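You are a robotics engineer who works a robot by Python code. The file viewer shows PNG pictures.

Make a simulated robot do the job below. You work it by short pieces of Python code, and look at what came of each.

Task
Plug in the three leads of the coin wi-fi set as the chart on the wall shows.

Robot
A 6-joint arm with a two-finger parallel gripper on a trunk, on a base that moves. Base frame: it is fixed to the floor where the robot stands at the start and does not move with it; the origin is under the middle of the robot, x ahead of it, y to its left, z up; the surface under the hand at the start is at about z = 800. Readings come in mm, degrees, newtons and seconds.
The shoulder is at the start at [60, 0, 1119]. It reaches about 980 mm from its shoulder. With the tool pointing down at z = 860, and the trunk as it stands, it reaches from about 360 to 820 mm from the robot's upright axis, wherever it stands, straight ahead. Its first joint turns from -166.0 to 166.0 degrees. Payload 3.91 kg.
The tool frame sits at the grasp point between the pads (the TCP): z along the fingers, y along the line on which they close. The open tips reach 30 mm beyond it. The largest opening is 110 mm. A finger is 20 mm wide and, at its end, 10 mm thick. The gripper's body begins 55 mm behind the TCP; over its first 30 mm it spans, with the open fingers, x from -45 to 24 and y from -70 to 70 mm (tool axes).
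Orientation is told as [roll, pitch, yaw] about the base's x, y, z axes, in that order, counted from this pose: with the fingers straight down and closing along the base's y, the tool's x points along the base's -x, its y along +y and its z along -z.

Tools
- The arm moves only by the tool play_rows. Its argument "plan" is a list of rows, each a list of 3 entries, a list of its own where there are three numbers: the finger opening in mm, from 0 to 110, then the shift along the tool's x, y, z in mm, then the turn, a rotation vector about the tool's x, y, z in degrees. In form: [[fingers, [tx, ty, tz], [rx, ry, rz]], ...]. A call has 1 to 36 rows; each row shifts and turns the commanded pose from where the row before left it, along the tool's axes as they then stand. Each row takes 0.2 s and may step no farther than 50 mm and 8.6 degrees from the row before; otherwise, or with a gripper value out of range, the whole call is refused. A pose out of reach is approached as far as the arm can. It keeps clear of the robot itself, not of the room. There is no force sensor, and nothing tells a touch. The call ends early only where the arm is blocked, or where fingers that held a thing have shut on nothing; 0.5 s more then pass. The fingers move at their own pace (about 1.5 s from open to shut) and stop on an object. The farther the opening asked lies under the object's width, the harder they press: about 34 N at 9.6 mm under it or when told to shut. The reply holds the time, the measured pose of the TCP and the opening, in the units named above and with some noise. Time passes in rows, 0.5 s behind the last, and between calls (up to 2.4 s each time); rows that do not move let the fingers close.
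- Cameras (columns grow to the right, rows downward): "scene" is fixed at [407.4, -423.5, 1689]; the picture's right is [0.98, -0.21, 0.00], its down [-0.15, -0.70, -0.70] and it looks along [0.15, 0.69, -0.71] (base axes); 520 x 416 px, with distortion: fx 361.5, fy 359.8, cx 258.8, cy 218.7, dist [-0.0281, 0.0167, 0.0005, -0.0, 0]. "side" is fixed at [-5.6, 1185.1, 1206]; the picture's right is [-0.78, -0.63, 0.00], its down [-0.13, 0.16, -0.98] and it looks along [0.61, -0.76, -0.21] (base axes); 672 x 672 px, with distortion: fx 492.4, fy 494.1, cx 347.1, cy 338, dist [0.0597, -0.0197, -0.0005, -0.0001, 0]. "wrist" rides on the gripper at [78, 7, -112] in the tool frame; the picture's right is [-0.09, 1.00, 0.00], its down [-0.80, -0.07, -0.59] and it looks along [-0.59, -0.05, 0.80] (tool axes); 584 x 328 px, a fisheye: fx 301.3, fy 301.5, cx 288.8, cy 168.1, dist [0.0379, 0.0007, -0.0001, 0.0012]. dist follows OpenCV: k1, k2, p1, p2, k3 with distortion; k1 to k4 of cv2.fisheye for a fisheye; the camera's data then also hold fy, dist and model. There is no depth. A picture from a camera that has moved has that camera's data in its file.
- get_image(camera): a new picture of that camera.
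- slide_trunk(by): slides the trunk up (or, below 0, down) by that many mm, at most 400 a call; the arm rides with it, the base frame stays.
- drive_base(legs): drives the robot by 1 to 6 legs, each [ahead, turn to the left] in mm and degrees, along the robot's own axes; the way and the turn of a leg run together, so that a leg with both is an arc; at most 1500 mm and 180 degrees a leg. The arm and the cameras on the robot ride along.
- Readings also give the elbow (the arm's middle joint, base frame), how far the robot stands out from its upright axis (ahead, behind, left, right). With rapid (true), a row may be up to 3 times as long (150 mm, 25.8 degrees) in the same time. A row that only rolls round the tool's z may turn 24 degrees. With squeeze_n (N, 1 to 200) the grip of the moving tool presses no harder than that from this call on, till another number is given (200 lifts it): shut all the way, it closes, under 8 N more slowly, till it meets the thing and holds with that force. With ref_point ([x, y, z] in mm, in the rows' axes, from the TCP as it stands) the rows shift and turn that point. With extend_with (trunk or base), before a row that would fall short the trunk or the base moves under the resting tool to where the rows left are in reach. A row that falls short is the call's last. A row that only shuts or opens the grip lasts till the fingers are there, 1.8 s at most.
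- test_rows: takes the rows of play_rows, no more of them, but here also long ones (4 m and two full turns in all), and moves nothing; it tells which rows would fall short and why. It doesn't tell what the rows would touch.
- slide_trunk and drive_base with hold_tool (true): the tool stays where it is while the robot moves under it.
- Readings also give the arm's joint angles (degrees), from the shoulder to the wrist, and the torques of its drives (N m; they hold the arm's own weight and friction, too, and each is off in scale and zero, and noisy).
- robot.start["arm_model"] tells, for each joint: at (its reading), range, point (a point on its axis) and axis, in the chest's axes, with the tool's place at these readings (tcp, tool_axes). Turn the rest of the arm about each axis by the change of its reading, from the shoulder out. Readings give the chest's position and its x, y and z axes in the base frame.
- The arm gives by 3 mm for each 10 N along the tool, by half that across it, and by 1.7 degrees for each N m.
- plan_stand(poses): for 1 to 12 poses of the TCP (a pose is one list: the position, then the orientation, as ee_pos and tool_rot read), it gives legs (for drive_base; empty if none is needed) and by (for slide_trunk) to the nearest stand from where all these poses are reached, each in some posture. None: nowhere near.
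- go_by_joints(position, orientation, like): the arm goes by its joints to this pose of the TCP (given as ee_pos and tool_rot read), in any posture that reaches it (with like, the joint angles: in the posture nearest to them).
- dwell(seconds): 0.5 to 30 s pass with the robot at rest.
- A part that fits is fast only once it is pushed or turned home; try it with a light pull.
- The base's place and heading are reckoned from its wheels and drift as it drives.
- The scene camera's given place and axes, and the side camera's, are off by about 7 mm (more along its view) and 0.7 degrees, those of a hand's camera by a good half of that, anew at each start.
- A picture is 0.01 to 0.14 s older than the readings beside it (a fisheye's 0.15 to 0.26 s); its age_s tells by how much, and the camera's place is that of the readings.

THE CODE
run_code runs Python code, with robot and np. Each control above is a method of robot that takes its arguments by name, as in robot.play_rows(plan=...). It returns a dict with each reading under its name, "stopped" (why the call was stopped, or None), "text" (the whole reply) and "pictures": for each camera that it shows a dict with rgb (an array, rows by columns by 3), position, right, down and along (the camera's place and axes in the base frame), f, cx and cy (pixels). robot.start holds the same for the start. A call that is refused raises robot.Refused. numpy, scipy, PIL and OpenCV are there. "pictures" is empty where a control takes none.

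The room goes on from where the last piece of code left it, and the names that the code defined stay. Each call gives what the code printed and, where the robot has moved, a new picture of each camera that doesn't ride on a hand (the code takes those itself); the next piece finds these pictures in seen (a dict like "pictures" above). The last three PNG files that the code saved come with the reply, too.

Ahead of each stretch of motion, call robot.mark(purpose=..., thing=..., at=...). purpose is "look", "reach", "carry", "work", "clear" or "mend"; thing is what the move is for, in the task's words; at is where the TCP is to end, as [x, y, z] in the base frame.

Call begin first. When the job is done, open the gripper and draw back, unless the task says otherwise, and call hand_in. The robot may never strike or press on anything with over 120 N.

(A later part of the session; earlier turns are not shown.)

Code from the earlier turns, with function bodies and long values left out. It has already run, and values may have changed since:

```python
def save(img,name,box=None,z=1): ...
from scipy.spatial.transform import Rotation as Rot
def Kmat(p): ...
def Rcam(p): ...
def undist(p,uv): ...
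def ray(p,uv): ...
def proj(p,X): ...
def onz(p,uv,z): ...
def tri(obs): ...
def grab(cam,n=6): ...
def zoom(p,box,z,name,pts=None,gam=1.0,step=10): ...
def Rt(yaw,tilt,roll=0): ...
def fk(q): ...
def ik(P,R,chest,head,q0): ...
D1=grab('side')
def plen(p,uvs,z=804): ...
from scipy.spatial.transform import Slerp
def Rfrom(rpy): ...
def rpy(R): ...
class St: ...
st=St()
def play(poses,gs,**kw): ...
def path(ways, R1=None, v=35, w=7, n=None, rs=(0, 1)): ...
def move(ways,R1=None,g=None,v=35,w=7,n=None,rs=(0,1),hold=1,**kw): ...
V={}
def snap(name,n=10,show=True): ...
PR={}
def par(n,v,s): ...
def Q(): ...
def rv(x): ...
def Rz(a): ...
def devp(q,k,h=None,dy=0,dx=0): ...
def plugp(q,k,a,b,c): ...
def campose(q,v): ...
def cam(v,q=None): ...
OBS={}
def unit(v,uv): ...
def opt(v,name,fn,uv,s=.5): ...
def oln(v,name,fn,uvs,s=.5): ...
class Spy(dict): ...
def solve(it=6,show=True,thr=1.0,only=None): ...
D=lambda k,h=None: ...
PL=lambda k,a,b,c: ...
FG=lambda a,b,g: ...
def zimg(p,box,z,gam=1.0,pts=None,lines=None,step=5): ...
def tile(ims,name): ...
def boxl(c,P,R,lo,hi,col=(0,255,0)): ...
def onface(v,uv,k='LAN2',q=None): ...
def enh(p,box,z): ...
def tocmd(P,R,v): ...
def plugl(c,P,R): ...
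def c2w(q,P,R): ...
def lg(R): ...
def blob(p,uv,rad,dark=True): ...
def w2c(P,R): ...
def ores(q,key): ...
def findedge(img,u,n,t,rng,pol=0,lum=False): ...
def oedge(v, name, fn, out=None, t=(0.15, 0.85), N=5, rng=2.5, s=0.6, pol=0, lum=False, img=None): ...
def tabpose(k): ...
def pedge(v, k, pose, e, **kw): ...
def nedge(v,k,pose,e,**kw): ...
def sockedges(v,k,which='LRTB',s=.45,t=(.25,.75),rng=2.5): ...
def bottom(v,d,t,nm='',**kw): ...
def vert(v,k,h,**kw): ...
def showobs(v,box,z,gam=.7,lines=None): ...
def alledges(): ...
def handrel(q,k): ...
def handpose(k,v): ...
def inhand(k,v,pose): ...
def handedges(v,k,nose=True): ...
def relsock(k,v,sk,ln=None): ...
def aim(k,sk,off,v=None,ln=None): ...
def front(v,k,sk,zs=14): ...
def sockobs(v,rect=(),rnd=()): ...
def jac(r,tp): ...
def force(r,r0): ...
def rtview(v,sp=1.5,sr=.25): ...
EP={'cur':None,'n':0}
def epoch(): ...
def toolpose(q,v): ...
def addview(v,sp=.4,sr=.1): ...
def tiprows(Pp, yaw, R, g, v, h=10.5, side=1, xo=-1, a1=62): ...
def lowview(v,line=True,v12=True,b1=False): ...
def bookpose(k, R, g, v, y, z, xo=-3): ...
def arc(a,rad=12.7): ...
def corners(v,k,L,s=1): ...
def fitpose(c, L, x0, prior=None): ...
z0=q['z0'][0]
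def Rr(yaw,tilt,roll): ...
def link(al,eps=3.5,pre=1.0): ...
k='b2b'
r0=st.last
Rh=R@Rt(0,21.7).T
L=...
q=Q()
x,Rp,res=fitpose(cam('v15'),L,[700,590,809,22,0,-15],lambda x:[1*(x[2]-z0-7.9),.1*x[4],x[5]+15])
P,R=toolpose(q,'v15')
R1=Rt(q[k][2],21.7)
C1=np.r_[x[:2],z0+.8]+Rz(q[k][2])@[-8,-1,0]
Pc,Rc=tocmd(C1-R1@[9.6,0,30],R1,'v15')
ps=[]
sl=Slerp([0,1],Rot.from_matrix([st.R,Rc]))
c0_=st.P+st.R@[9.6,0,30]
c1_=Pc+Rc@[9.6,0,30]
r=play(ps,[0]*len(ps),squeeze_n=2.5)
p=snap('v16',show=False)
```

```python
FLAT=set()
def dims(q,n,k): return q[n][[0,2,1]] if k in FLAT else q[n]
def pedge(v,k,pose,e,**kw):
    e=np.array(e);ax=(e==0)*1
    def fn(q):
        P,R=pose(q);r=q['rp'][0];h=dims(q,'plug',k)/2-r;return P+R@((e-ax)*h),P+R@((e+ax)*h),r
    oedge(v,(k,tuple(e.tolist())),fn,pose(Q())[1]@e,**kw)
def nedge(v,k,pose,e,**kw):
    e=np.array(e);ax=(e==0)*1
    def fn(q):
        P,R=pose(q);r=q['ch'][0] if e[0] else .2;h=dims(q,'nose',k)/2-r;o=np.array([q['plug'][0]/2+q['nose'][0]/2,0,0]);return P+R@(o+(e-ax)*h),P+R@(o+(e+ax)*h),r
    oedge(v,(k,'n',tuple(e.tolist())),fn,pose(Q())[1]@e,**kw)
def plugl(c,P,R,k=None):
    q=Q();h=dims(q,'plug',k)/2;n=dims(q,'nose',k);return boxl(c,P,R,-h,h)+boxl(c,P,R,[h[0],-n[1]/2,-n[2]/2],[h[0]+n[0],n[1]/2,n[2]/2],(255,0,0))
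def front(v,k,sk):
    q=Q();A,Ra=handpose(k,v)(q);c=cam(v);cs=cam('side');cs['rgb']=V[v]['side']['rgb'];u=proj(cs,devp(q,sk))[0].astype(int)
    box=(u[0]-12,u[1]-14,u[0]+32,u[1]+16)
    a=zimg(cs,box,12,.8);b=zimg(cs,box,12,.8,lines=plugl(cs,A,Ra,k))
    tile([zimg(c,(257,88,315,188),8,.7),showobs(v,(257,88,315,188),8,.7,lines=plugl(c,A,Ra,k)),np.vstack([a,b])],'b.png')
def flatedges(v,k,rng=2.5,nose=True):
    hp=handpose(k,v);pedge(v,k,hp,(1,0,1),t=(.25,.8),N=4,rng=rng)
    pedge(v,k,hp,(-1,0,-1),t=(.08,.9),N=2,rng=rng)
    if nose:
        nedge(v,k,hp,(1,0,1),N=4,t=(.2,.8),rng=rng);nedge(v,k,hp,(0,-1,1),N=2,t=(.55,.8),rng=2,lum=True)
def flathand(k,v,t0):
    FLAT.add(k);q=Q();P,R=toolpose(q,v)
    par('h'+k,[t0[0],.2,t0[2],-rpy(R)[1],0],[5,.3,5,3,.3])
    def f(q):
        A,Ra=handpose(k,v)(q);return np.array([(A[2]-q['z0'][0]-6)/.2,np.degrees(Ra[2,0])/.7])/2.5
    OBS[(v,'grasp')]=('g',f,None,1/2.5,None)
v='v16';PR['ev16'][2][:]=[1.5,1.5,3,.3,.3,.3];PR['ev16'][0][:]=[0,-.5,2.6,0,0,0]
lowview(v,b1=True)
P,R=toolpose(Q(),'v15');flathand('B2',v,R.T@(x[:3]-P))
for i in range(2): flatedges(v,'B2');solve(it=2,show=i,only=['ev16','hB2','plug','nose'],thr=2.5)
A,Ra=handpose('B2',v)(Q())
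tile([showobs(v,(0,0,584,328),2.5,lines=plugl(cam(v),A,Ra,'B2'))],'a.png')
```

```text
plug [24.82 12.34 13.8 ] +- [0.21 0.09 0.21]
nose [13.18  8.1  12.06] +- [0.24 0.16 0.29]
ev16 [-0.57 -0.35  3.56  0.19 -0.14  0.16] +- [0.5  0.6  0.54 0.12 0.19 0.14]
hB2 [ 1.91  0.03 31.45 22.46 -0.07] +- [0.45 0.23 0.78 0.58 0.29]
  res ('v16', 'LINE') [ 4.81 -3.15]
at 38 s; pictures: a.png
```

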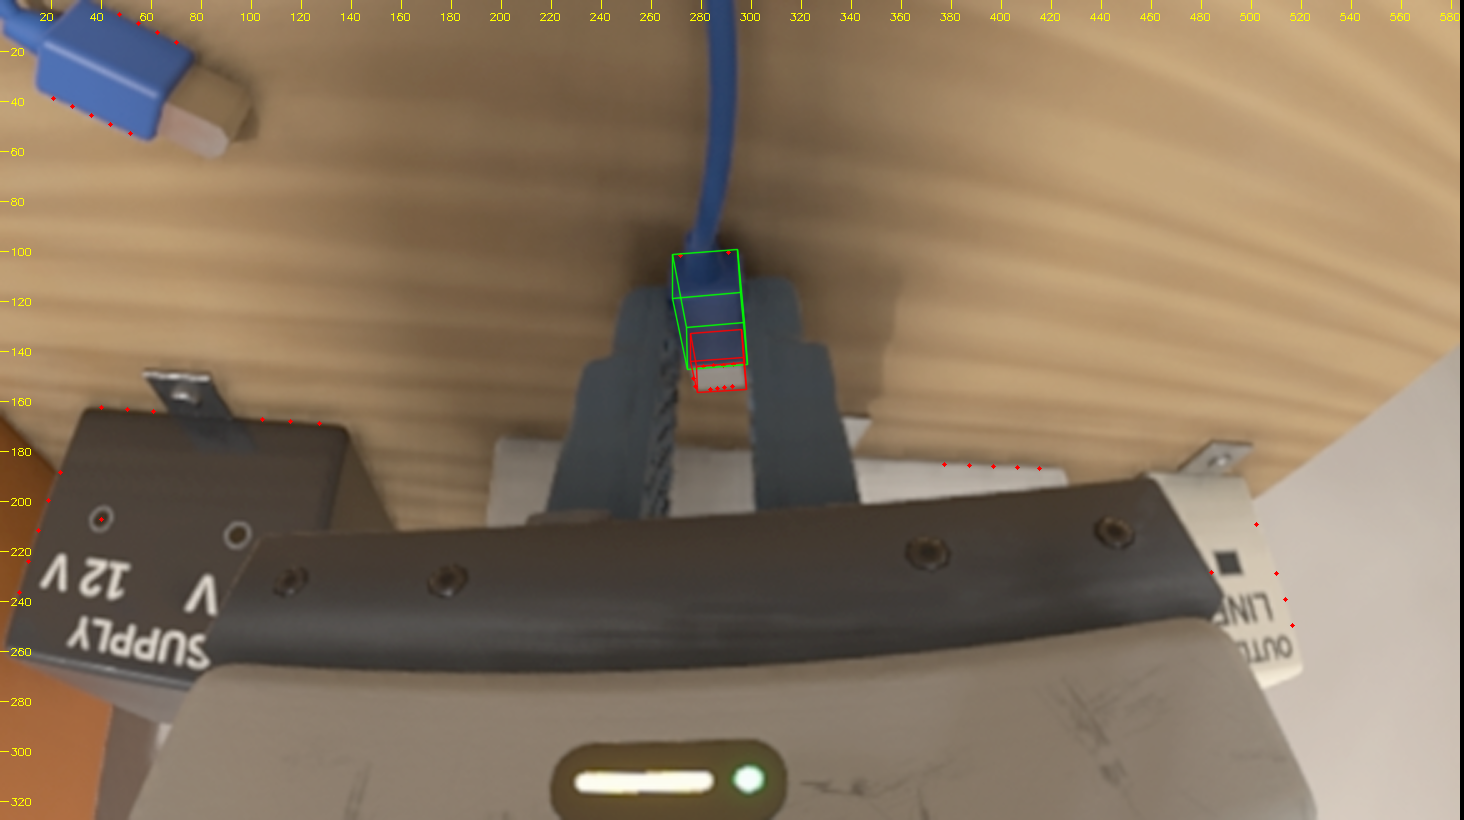

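```python
OBS.pop(('v16','LINE'));sockedges('v16','LINE');sockobs('v16',(),('V5',));solve(it=2,only=['ev16','hB2'],thr=2.6)
Pc,Rc=aim('B2','LAN2',[-6,0,0],'v13')
robot.mark(purpose="carry",thing="blue lead's plug to ROUTER LAN 2",at=aim('B2','LAN2',[13,0,0],'v13')[0].tolist())
st0=[(st.P+[0,0,1],st.R),(st.P+[0,0,2],st.R)]
ps=st0+path([st.P+[0,0,30],Pc+Rz(7)@[-22,0,0],Pc],Rc,v=12,w=3,rs=(.1,.85))[1:];ps+=[ps[-1]]*2
r=play(ps,[0]*len(ps),squeeze_n=200)
epoch()
p=snap('v17',show=False);rtview('v17',.4,.1);flatedges('v17','B2');sockobs('v17',('LINE','WAN','LAN1'));solve(it=2,only=['hB2',EP['cur']],thr=2.6)
print(relsock('B2','v17','LAN2'));print([(k[1],ores(Q(),k).mean().round(2)) for k in OBS if k[0] in('v16','v17') and k[1][0]=='B2'])
front('v17','B2','LAN2')
```

```text
ev16 [ 0.34 -0.13  3.28  0.18 -0.07 -0.06] +- [0.41 0.53 0.45 0.09 0.17 0.12]
hB2 [ 2.13  0.05 31.07 22.53 -0.06] +- [0.4  0.23 0.67 0.58 0.29]
t 40.7 stop None pos [727.8, 612.8, 868.1] rot [0.0, -22.4, 6.8] open 13.9 | err [-0.77  0.01 -0.64] [-0.05  0.14  0.21] 
  q [-5.3, 54.6, 0.0, 86.0, -7.2, 17.1, 11.6] tq [-0.45, -22.44, 0.35, -3.91, 0.08, -0.48, -0.02] chest [-9.3, 471.8, 1120.3]
hB2 [ 1.94  0.1  31.24 22.6  -0.04] +- [0.38 0.21 0.66 0.54 0.29]
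ep3 [-0.34 -0.32 -0.77 -0.03  0.    0.08] +- [0.46 0.46 0.39 0.05 0.06 0.1 ]
(array([-5.27,  0.78, -1.09]), array([-0.08,  0.08,  0.02]))
[(('B2', (1, 0, 1)), np.float64(0.07)), (('B2', (-1, 0, -1)), np.float64(-0.04)), (('B2', 'n', (1, 0, 1)), np.float64(0.3)), (('B2', 'n', (0, -1, 1)), np.float64(-0.37)), (('B2', (1, 0, 1)), np.float64(0.0)), (('B2', (-1, 0, -1)), np.float64(-0.34)), (('B2', 'n', (1, 0, 1)), np.float64(-0.11)), (('B2', 'n', (0, -1, 1)), np.float64(0.24))]
at 41 s; pictures: scene, side, b.png
```

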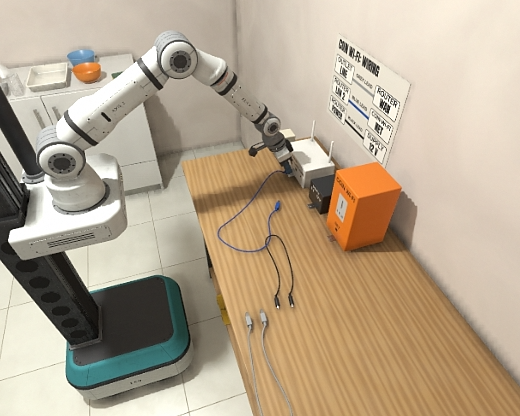

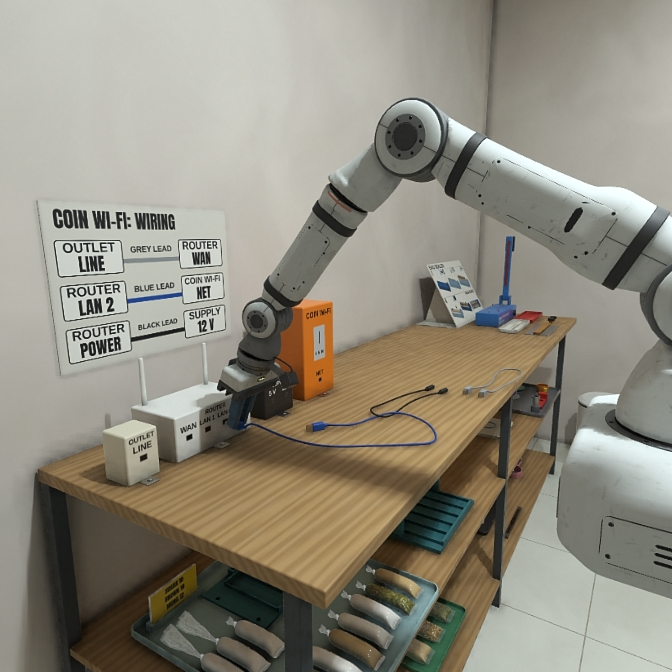

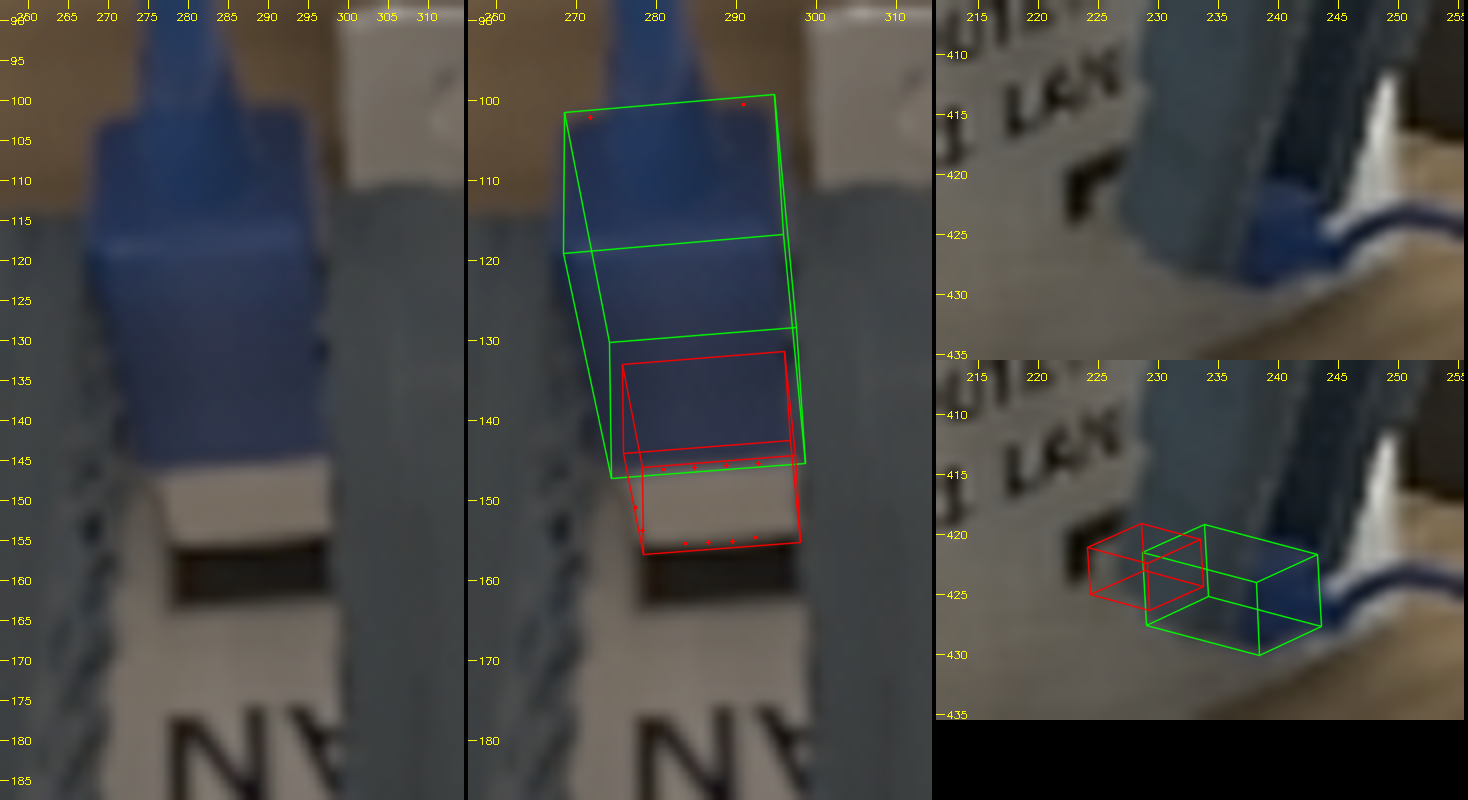

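```python
r0=st.last
Pc,Rc=aim('B2','LAN2',[4,0,0],'v17');P1,_=aim('B2','LAN2',[-4,0,0],'v17')
robot.mark(purpose="work",thing="push the blue plug into ROUTER LAN 2",at=aim('B2','LAN2',[13,0,0],'v17')[0].tolist())
r=move([P1,P1,Pc],Rc,v=3,hold=1)
print('F',force(r,r0))
p=snap('v18',show=False);rtview('v18',3,.5);print(relsock('B2','v18','LAN2'),Q()['ev18'])
front('v18','B2','LAN2')
```

```text
t 42.1 stop None pos [735.6, 612.8, 869.6] rot [0.1, -22.5, 6.7] open 13.9 | err [-2.23 -0.28 -0.18] [-0.04  0.12  0.17] 
  q [-5.1, 55.5, 0.0, 84.0, -5.8, 18.2, 10.2] tq [-0.23, -24.53, 0.5, -5.37, -0.04, -1.13, 0.01] chest [-9.6, 471.8, 1120.3]
F [ 1.7  -0.24  2.15]
(array([3.24, 0.33, 0.01]), array([-0.04,  0.01,  0.15])) [-0.75  0.11 -0.22 -0.11  0.03  0.21]
at 42 s; pictures: scene, side, b.png
```

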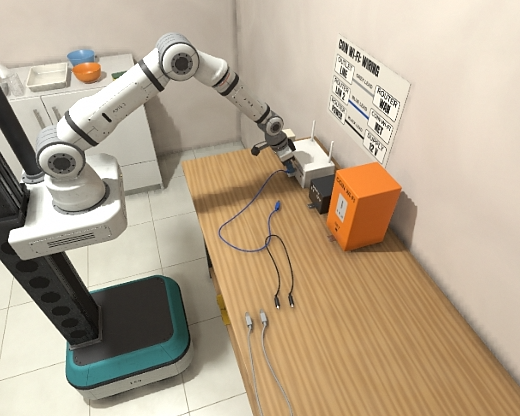

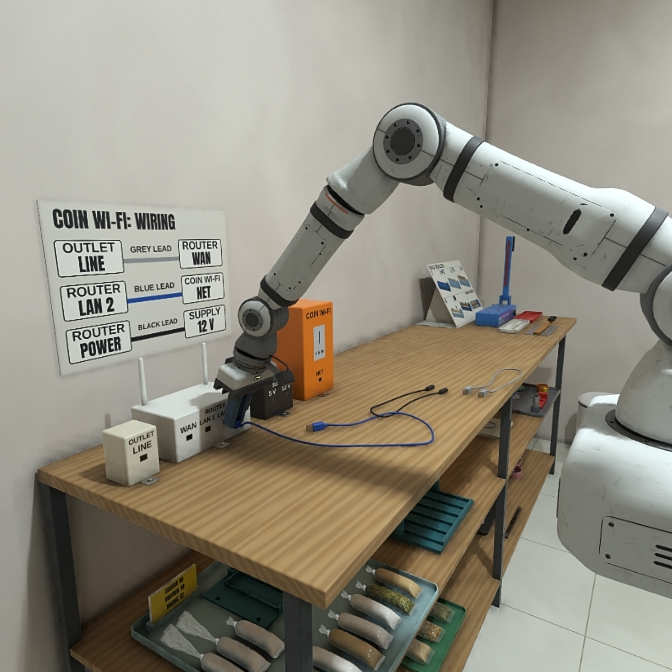

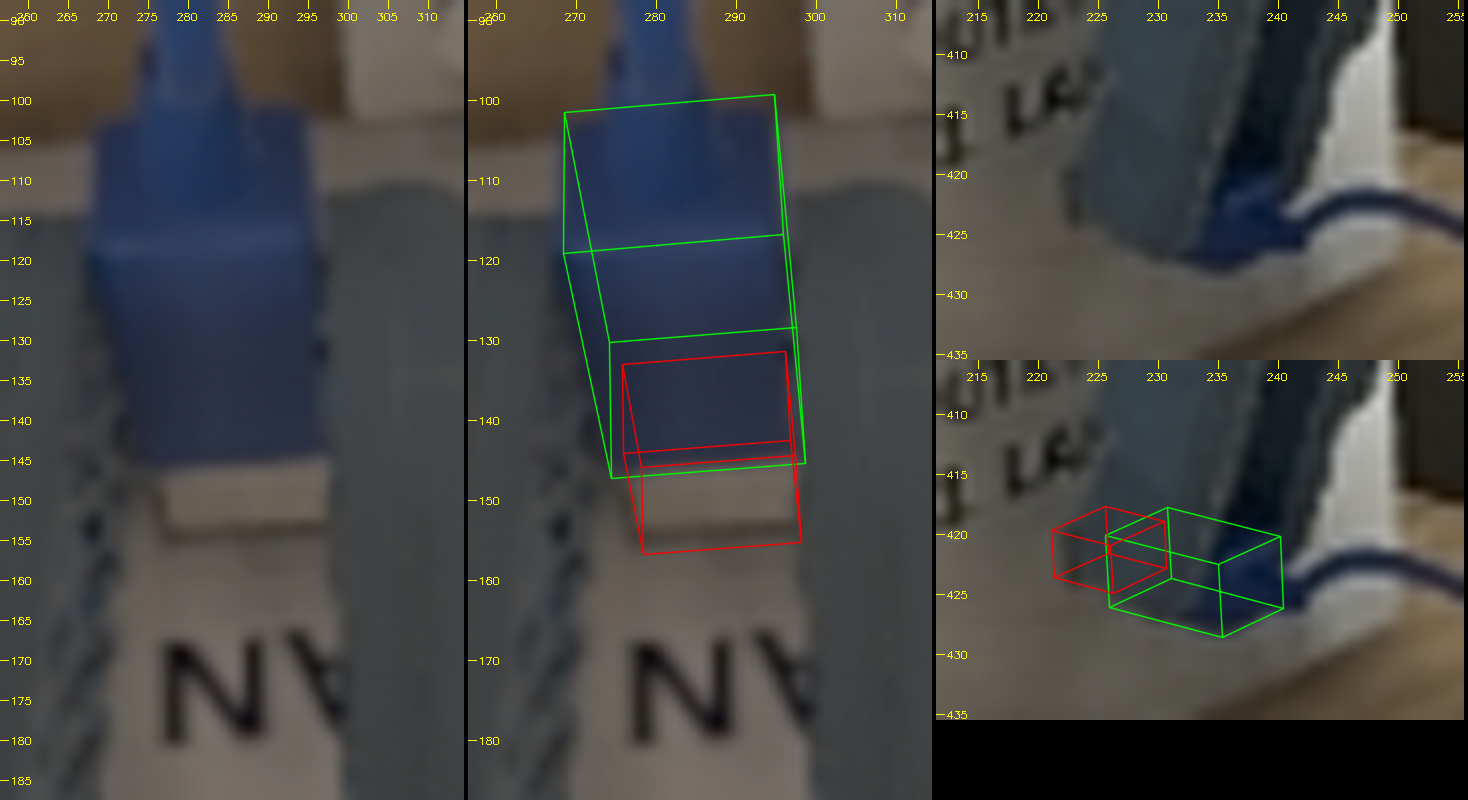

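```python
Pc,Rc=aim('B2','LAN2',[19,0,-.2],'v17')
r=move([Pc],Rc,v=4,hold=1)
print('F',force(r,r0))
def pushview(v,d):
    addview(v,6,.8);PR['e'+v][0][:3]=Rz(7)@[-d,0,0]
    for i in range(3):
        c=cam(v);q=Q()
        for k in st.rect:
            X=devp(q,k);opt(v,k,D(k),blob(c,proj(c,X)[0],10*301/np.linalg.norm(X-c['position'])),.3)
        sockobs(v,(),[k for k in st.rnd if i or k=='POWER']);solve(it=1+(i==2),show=False)
st.rect=('LINE','WAN','LAN1');st.rnd=('POWER','V5','V12')
p=snap('v19',show=False);pushview('v19',6);print(relsock('B2','v19','LAN2'),Q()['ev19'])
front('v19','B2','LAN2')
```

```text
t 43.3 stop None pos [746.5, 614.1, 868.4] rot [0.2, -21.8, 6.8] open 13.9 | err [-6.26 -0.74 -1.19] [-0.03  0.81  0.28] 
  q [-5.0, 56.9, 0.0, 80.6, -4.5, 20.9, 8.7] tq [1.13, -25.48, 0.46, -9.34, -0.2, -3.57, 0.0] chest [-9.4, 469.3, 1119.7]
F [14.29 -1.12 -1.49]
(array([12.77,  0.42,  0.15]), array([0.22, 0.09, 0.02])) [-6.11 -0.52  0.14  0.14  0.12  0.07]
at 43 s; pictures: scene, side, b.png
```

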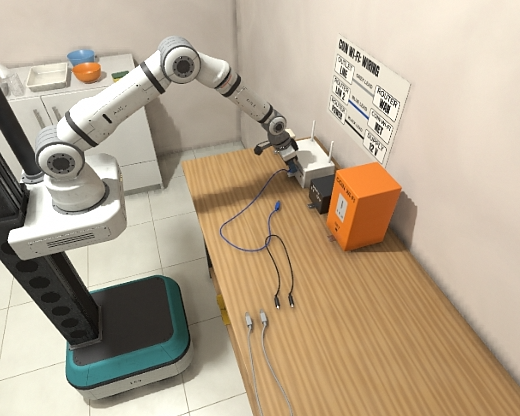

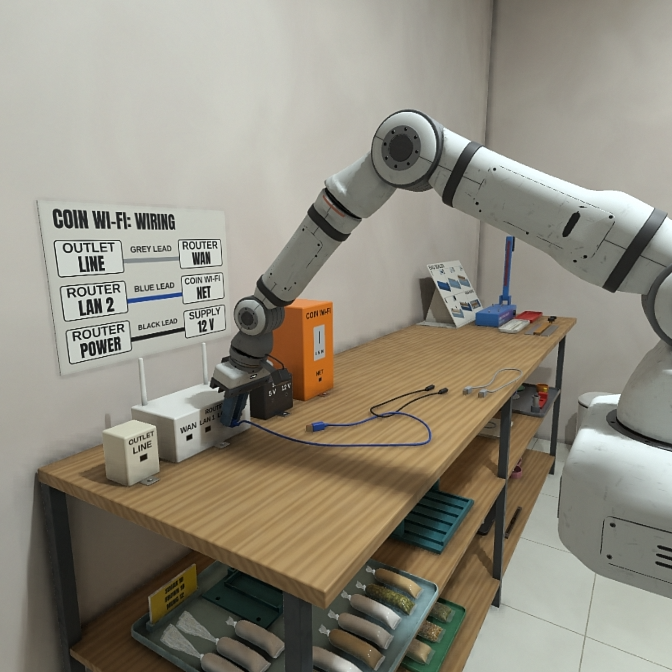

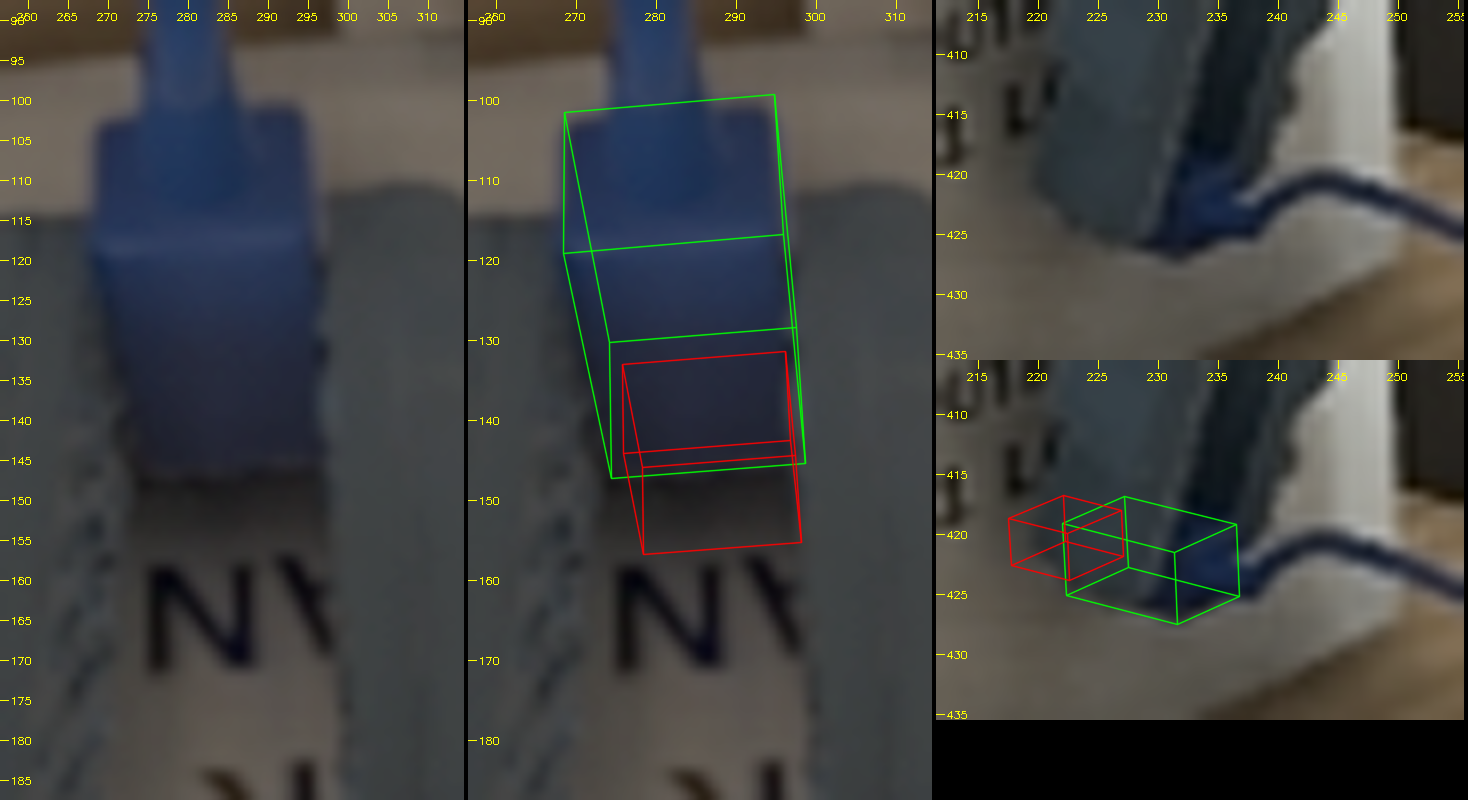

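```python
Pc,Rc=aim('B2','LAN2',[9.8,0,0],'v17')
robot.mark(purpose="work",thing="light pull on the blue plug in LAN 2",at=Pc.tolist())
r=move([Pc],Rc,v=4,hold=1)
print('F',force(r,r0))
p=snap('v20',show=False);pushview('v20',-2);print(relsock('B2','v20','LAN2'),Q()['ev20'])
front('v20','B2','LAN2')
```

```text
t 44.2 stop None pos [744.7, 613.9, 868.9] rot [0.3, -23.1, 6.7] open 13.9 | err [ 1.02  0.15 -0.87] [ 0.21 -0.46  0.21] 
  q [-5.0, 56.2, 0.0, 82.3, -5.4, 18.6, 9.7] tq [-0.33, -23.03, 0.62, -3.81, -0.05, 0.19, 0.07] chest [-7.5, 470.2, 1119.1]
F [-3.16 -0.57  2.29]
(array([12.68,  0.42,  0.18]), array([ 0.24,  0.02, -0.  ])) [ 2.88  0.58 -0.07  0.16  0.04  0.05]
at 44 s; pictures: scene, side, b.png
```

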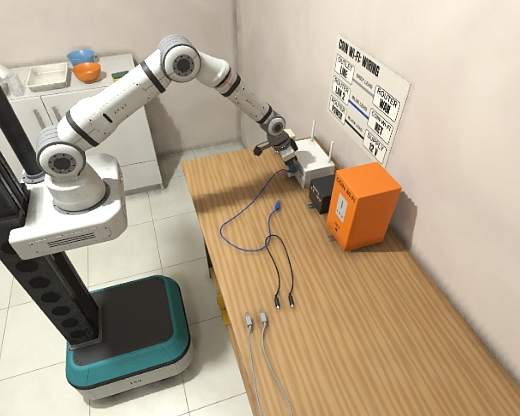

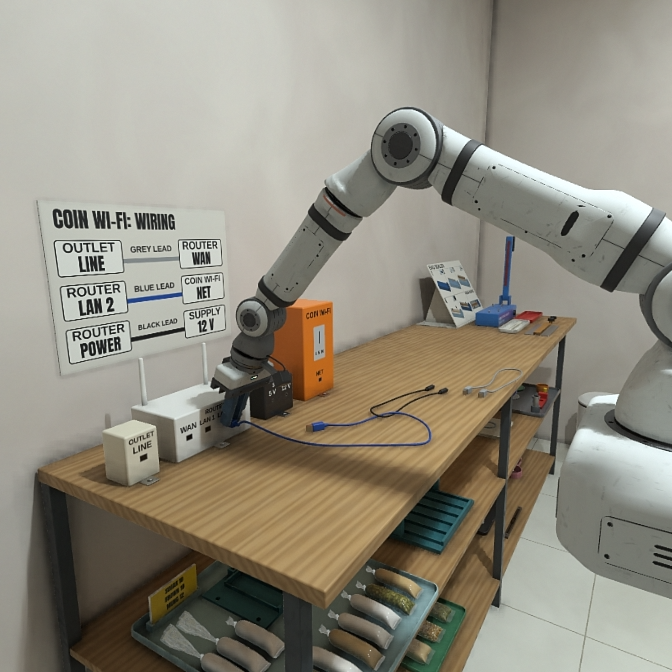

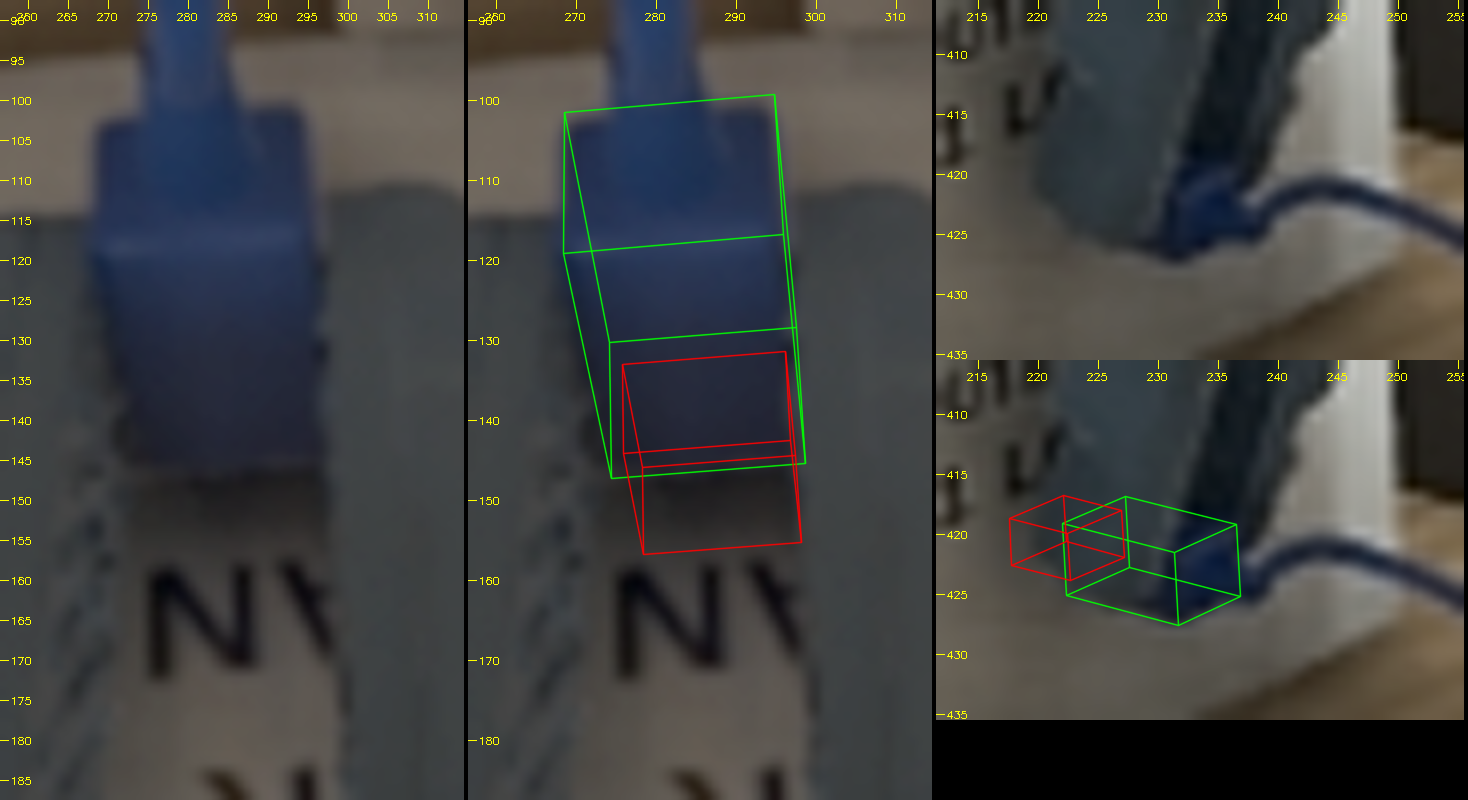

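```python
Pc,Rc=aim('B2','LAN2',[8,0,0],'v17')
r=move([Pc],Rc,v=4,hold=0)
print('F',force(r,r0))
p=snap('v21',show=False);pushview('v21',-4);print(relsock('B2','v21','LAN2'),Q()['ev21'])
tile([zimg(p['side'],(295,405,365,445),9,.8),zimg(D1,(295,405,365,445),9,.8)],'b.png')
```

```text
t 44.8 stop None pos [744.6, 613.9, 868.7] rot [0.2, -23.2, 6.8] open 13.9 | err [ 2.67  0.38 -1.05] [ 0.13 -0.57  0.25] 
  q [-5.0, 56.1, 0.0, 82.6, -5.5, 18.2, 9.8] tq [1.12, -22.73, 0.48, -2.53, -0.05, 0.77, 0.09] chest [-7.4, 470.3, 1119.2]
F [-6.12 -2.68  2.99]
(array([12.6 ,  0.41,  0.1 ]), array([ 0.25, -0.01,  0.  ])) [ 4.54  0.76 -0.16  0.17  0.02  0.04]
at 45 s; pictures: scene, side, b.png
```

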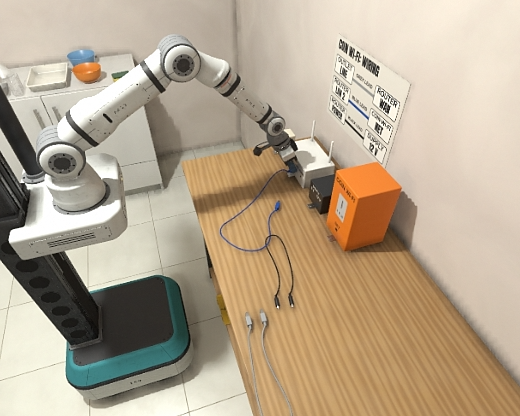

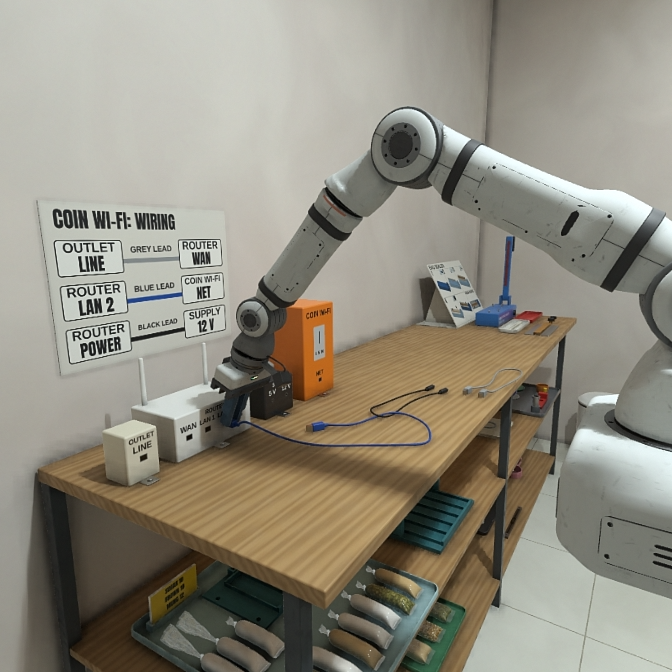

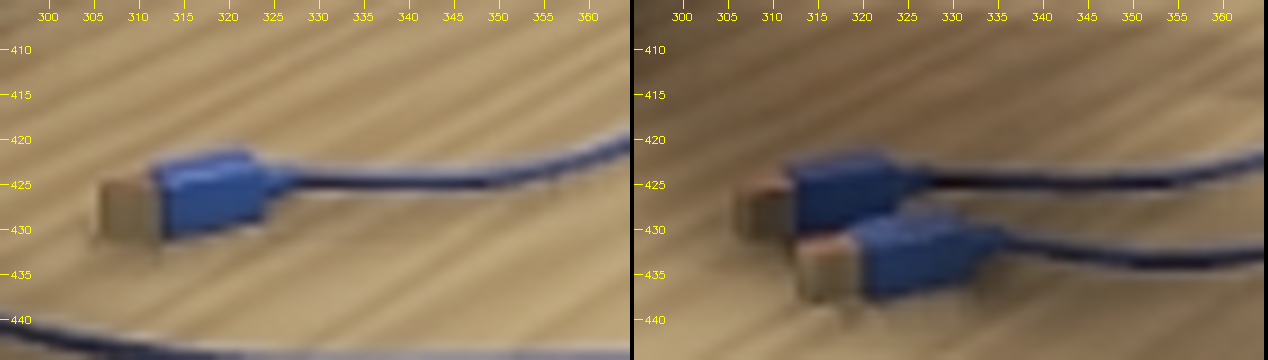

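```python
def release(k,sk,v,d=12,g=22,ln=None):
    Pc,Rc=aim(k,sk,[d,0,0],v,ln)
    robot.mark(purpose="clear",thing="let go of the plug in "+sk,at=(Pc+Rz(7)@[-25,0,40]).tolist())
    ps=[(Pc,Rc),(Pc,Rc)];return play(ps,[0,g])
release('B2','LAN2','v17')
k='b1';q=Q();Rn=Rr(q[k][2],22.5,-16);G=18.7;XO=-8
Pa,Ra=bookpose(k,Rn,G,'v17',-3.5,22,XO)
robot.mark(purpose="reach",thing="blue lead's second plug",at=Pa.tolist())
ps=path([st.P+Rz(7)@[-28,0,70],Pa+[0,0,90],Pa],Ra,v=25,w=6,rs=(.15,.9));ps+=[ps[-1]]*2
r=play(ps,[22]*5+[G]*(len(ps)-5))
epoch();v='v22';p=snap(v);addview(v)
q=Q();tile([zimg(cam(v),(225,55,335,170),6,.6),zimg(cam(v),(225,55,335,170),6,.6,lines=plugl(cam(v),*tabpose(k)(q)))],'b.png')
tile([zimg(p['side'],(195,385,295,450),10,.8)],'c.png')
```

```text
t 45.5 stop None pos [745.6, 615.0, 870.1] rot [-0.1, -22.5, 6.9] open 21.8 | err [-0.33  1.01  0.36] [-0.23  0.1   0.22] 
  q [-5.1, 56.4, 0.0, 81.7, -5.8, 19.6, 9.9] tq [-0.54, -23.33, 0.41, -4.51, -0.08, -0.28, 0.05] chest [-8.3, 470.0, 1119.7]
t 49.6 stop None pos [642.3, 464.9, 849.5] rot [-17.4, -21.7, 70.6] open 18.8 | err [-0.09  0.45 -1.62] [-0.06 -0.16  0.34] 
  q [13.4, 48.8, 0.0, 106.8, 83.8, 16.2, -154.2] tq [-0.4, -20.37, 0.58, -2.78, 0.13, 0.19, 0.08] chest [-8.3, 470.0, 1119.7]
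at 50 s; pictures: scene, side, a.png, b.png, c.png
```

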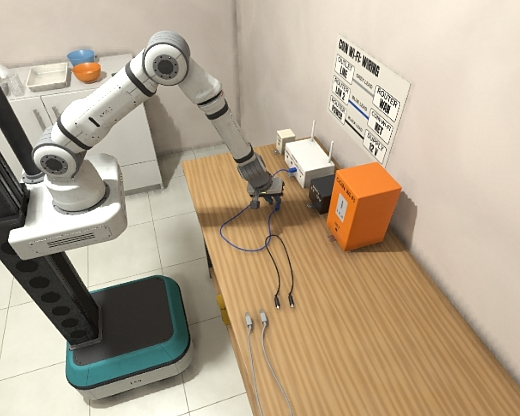

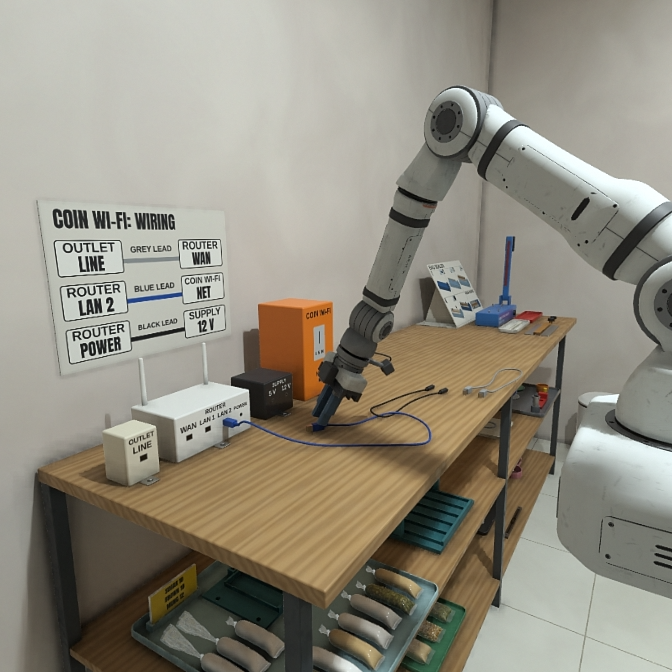

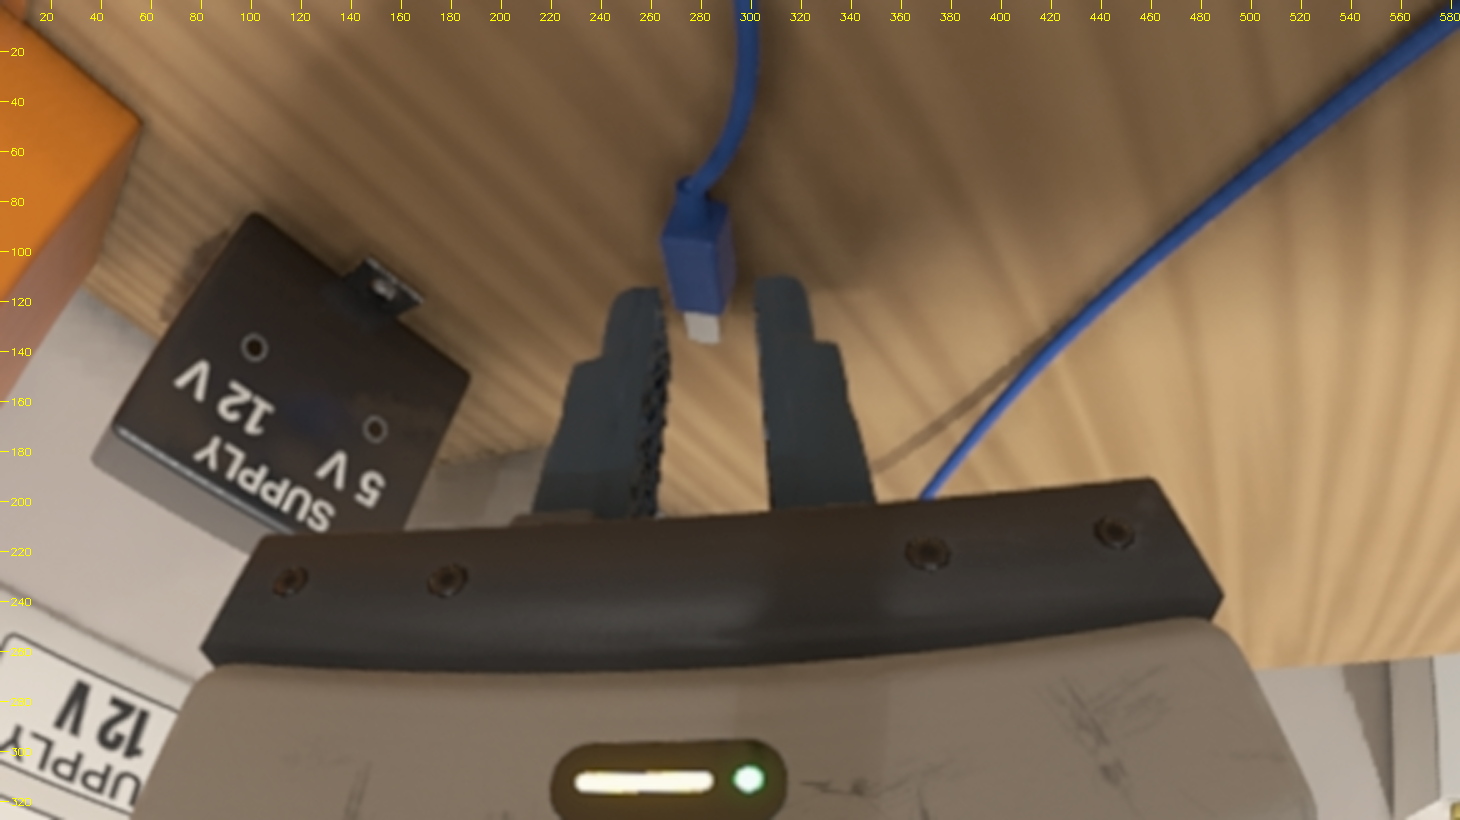

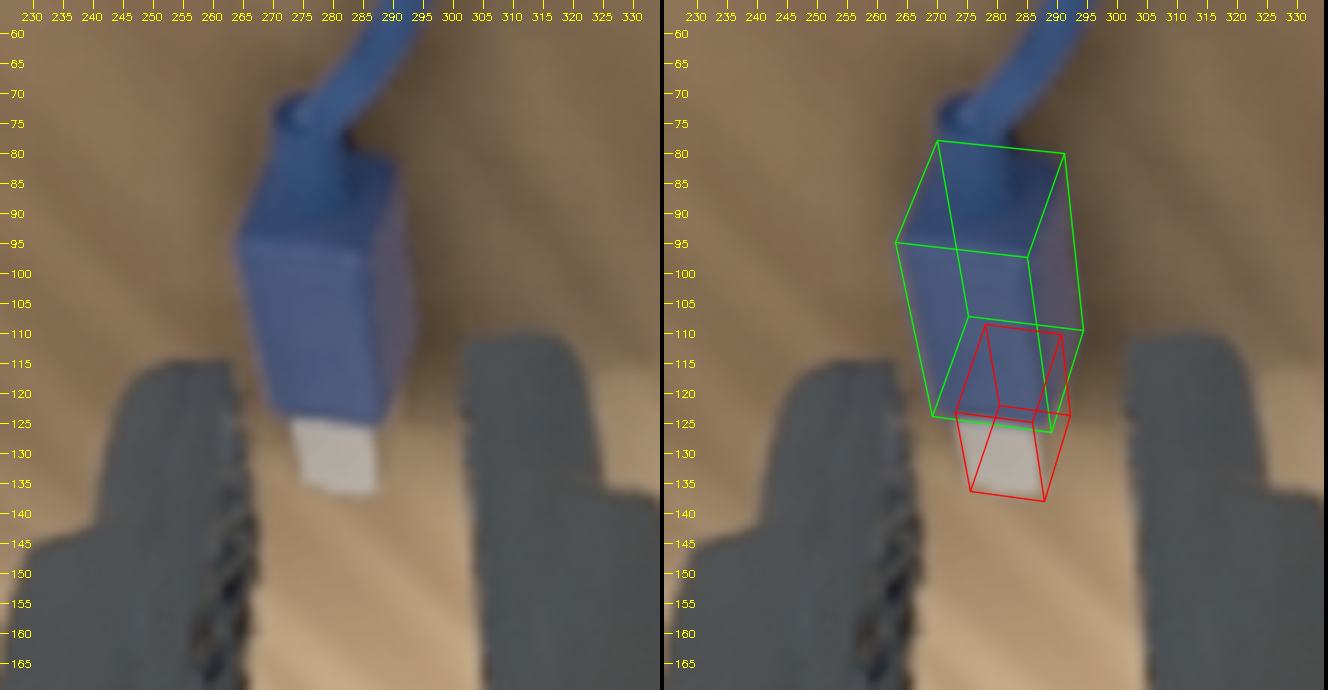

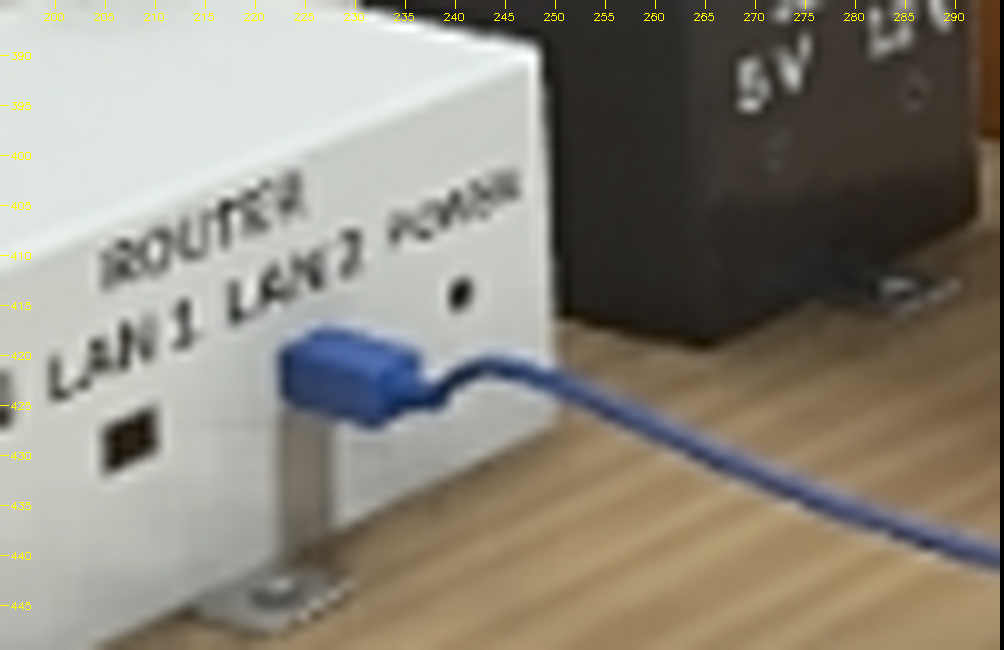

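```python
def hoveredges(v,k,rng=2.5):
    tp=tabpose(k)
    pedge(v,k,tp,(0,1,-1),t=(.3,.85),N=3,rng=rng);pedge(v,k,tp,(1,0,1),t=(.25,.75),N=4,rng=rng);pedge(v,k,tp,(0,-1,1),t=(.1,.5),N=3,rng=rng)
    pedge(v,k,tp,(-1,0,-1),t=(.78,.92),N=2,rng=rng);nedge(v,k,tp,(0,1,1),t=(.4,.8),N=3,lum=True,rng=rng);nedge(v,k,tp,(0,-1,1),t=(.4,.8),N=3,lum=True,rng=rng);nedge(v,k,tp,(1,0,1),N=3,t=(.3,.7),rng=rng)
hoveredges(v,k);sockobs(v,(),('V5','V12'));bottom(v,'su',(.08,.3),'a',N=3);bottom(v,'su',(.72,.92),'b',N=3);bottom(v,'or',(.7,.95),N=3)
solve(it=2,only=[EP['cur'],'e'+v,'b1'],thr=2.7)
def rollit(k,Rn,v,XO=-8,eps=3.7,last=57):
    pts_=[(-eps,18),(-eps,15),(-eps,12.9)]+[link(a,eps,.8) for a in np.linspace(10,last,5)]
    ps=[bookpose(k,Rn,G,v,*x,XO) for x in pts_]
    robot.mark(purpose="work",thing="roll the plug onto its flat side between the fingers",at=ps[-1][0].tolist())
    return play(ps,[G]*len(ps))
r0=st.last;Rn=Rr(Q()[k][2],22.5,-16);r=rollit(k,Rn,v);print(force(r,r0))
p=snap('v23',show=False);addview('v23',2,.3)
tile([zimg(p,(235,75,330,175),7,.6),zimg(V['v14'],(235,75,330,175),7,.6)],'b.png')
```

```text
b1 [659.46 467.84  63.96] +- [0.33 0.35 0.4 ]
ep4 [ 0.06  0.17 -0.24 -0.   -0.02  0.1 ] +- [0.51 0.54 0.44 0.06 0.06 0.12]
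ev22 [ 0.    0.01 -0.08 -0.   -0.04  0.04] +- [0.39 0.39 0.36 0.09 0.09 0.09]
t 51.5 stop None pos [653.1, 459.6, 837.6] rot [-17.4, -21.6, 70.6] open 18.8 | err [-0.23  1.13 -0.5 ] [-0.06 -0.2   0.34] 
  q [13.9, 51.3, 0.0, 104.1, 82.5, 16.5, -153.5] tq [-0.09, -20.34, 0.41, -3.17, 0.1, 0.23, 0.02] chest [-8.1, 470.0, 1119.6]
[ 0.29 -0.26  0.05]
at 52 s; pictures: scene, side, b.png
```

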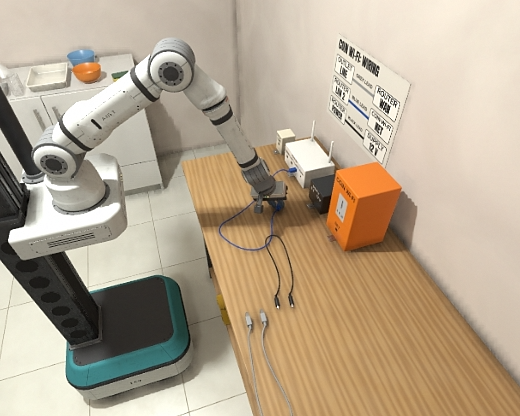

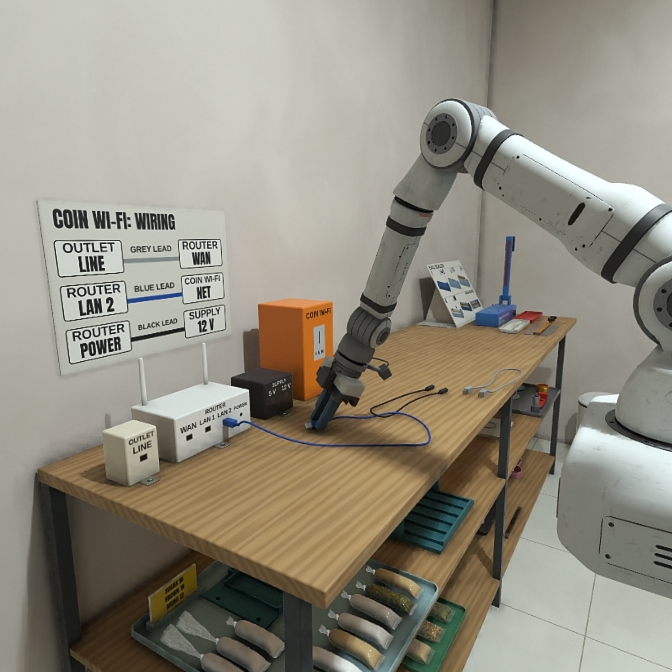

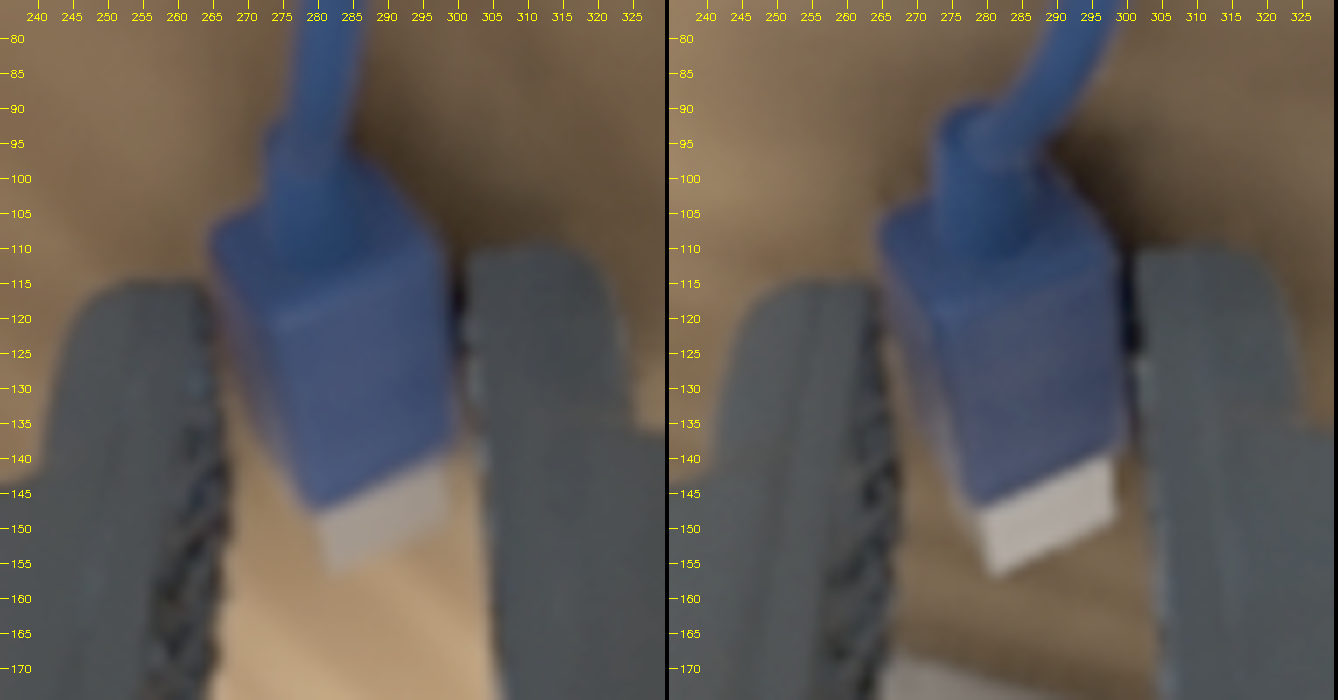

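```python
r=play([(st.P,st.R)],[0],squeeze_n=5);print(force(r,r0))
p=snap('v24',show=False);addview('v24',.5,.15)
tile([zimg(p,(245,75,325,175),9,.6),zimg(V['v15'],(245,75,325,175),9,.6)],'b.png')
tile([zimg(p['side'],(290,400,360,445),14,.8)],'c.png')
```

```text
t 53.0 stop None pos [653.5, 459.7, 837.9] rot [-17.3, -21.7, 70.5] open 14.8 | err [ 0.17  1.23 -0.2 ] [ 0.07 -0.14  0.27] 
  q [13.9, 51.3, 0.0, 104.0, 82.1, 16.5, -152.9] tq [-0.21, -20.38, 0.5, -2.85, 0.24, 0.16, -0.02] chest [-8.2, 470.0, 1119.7]
[-0.14 -0.21  0.14]
at 53 s; pictures: scene, side, b.png, c.png
```

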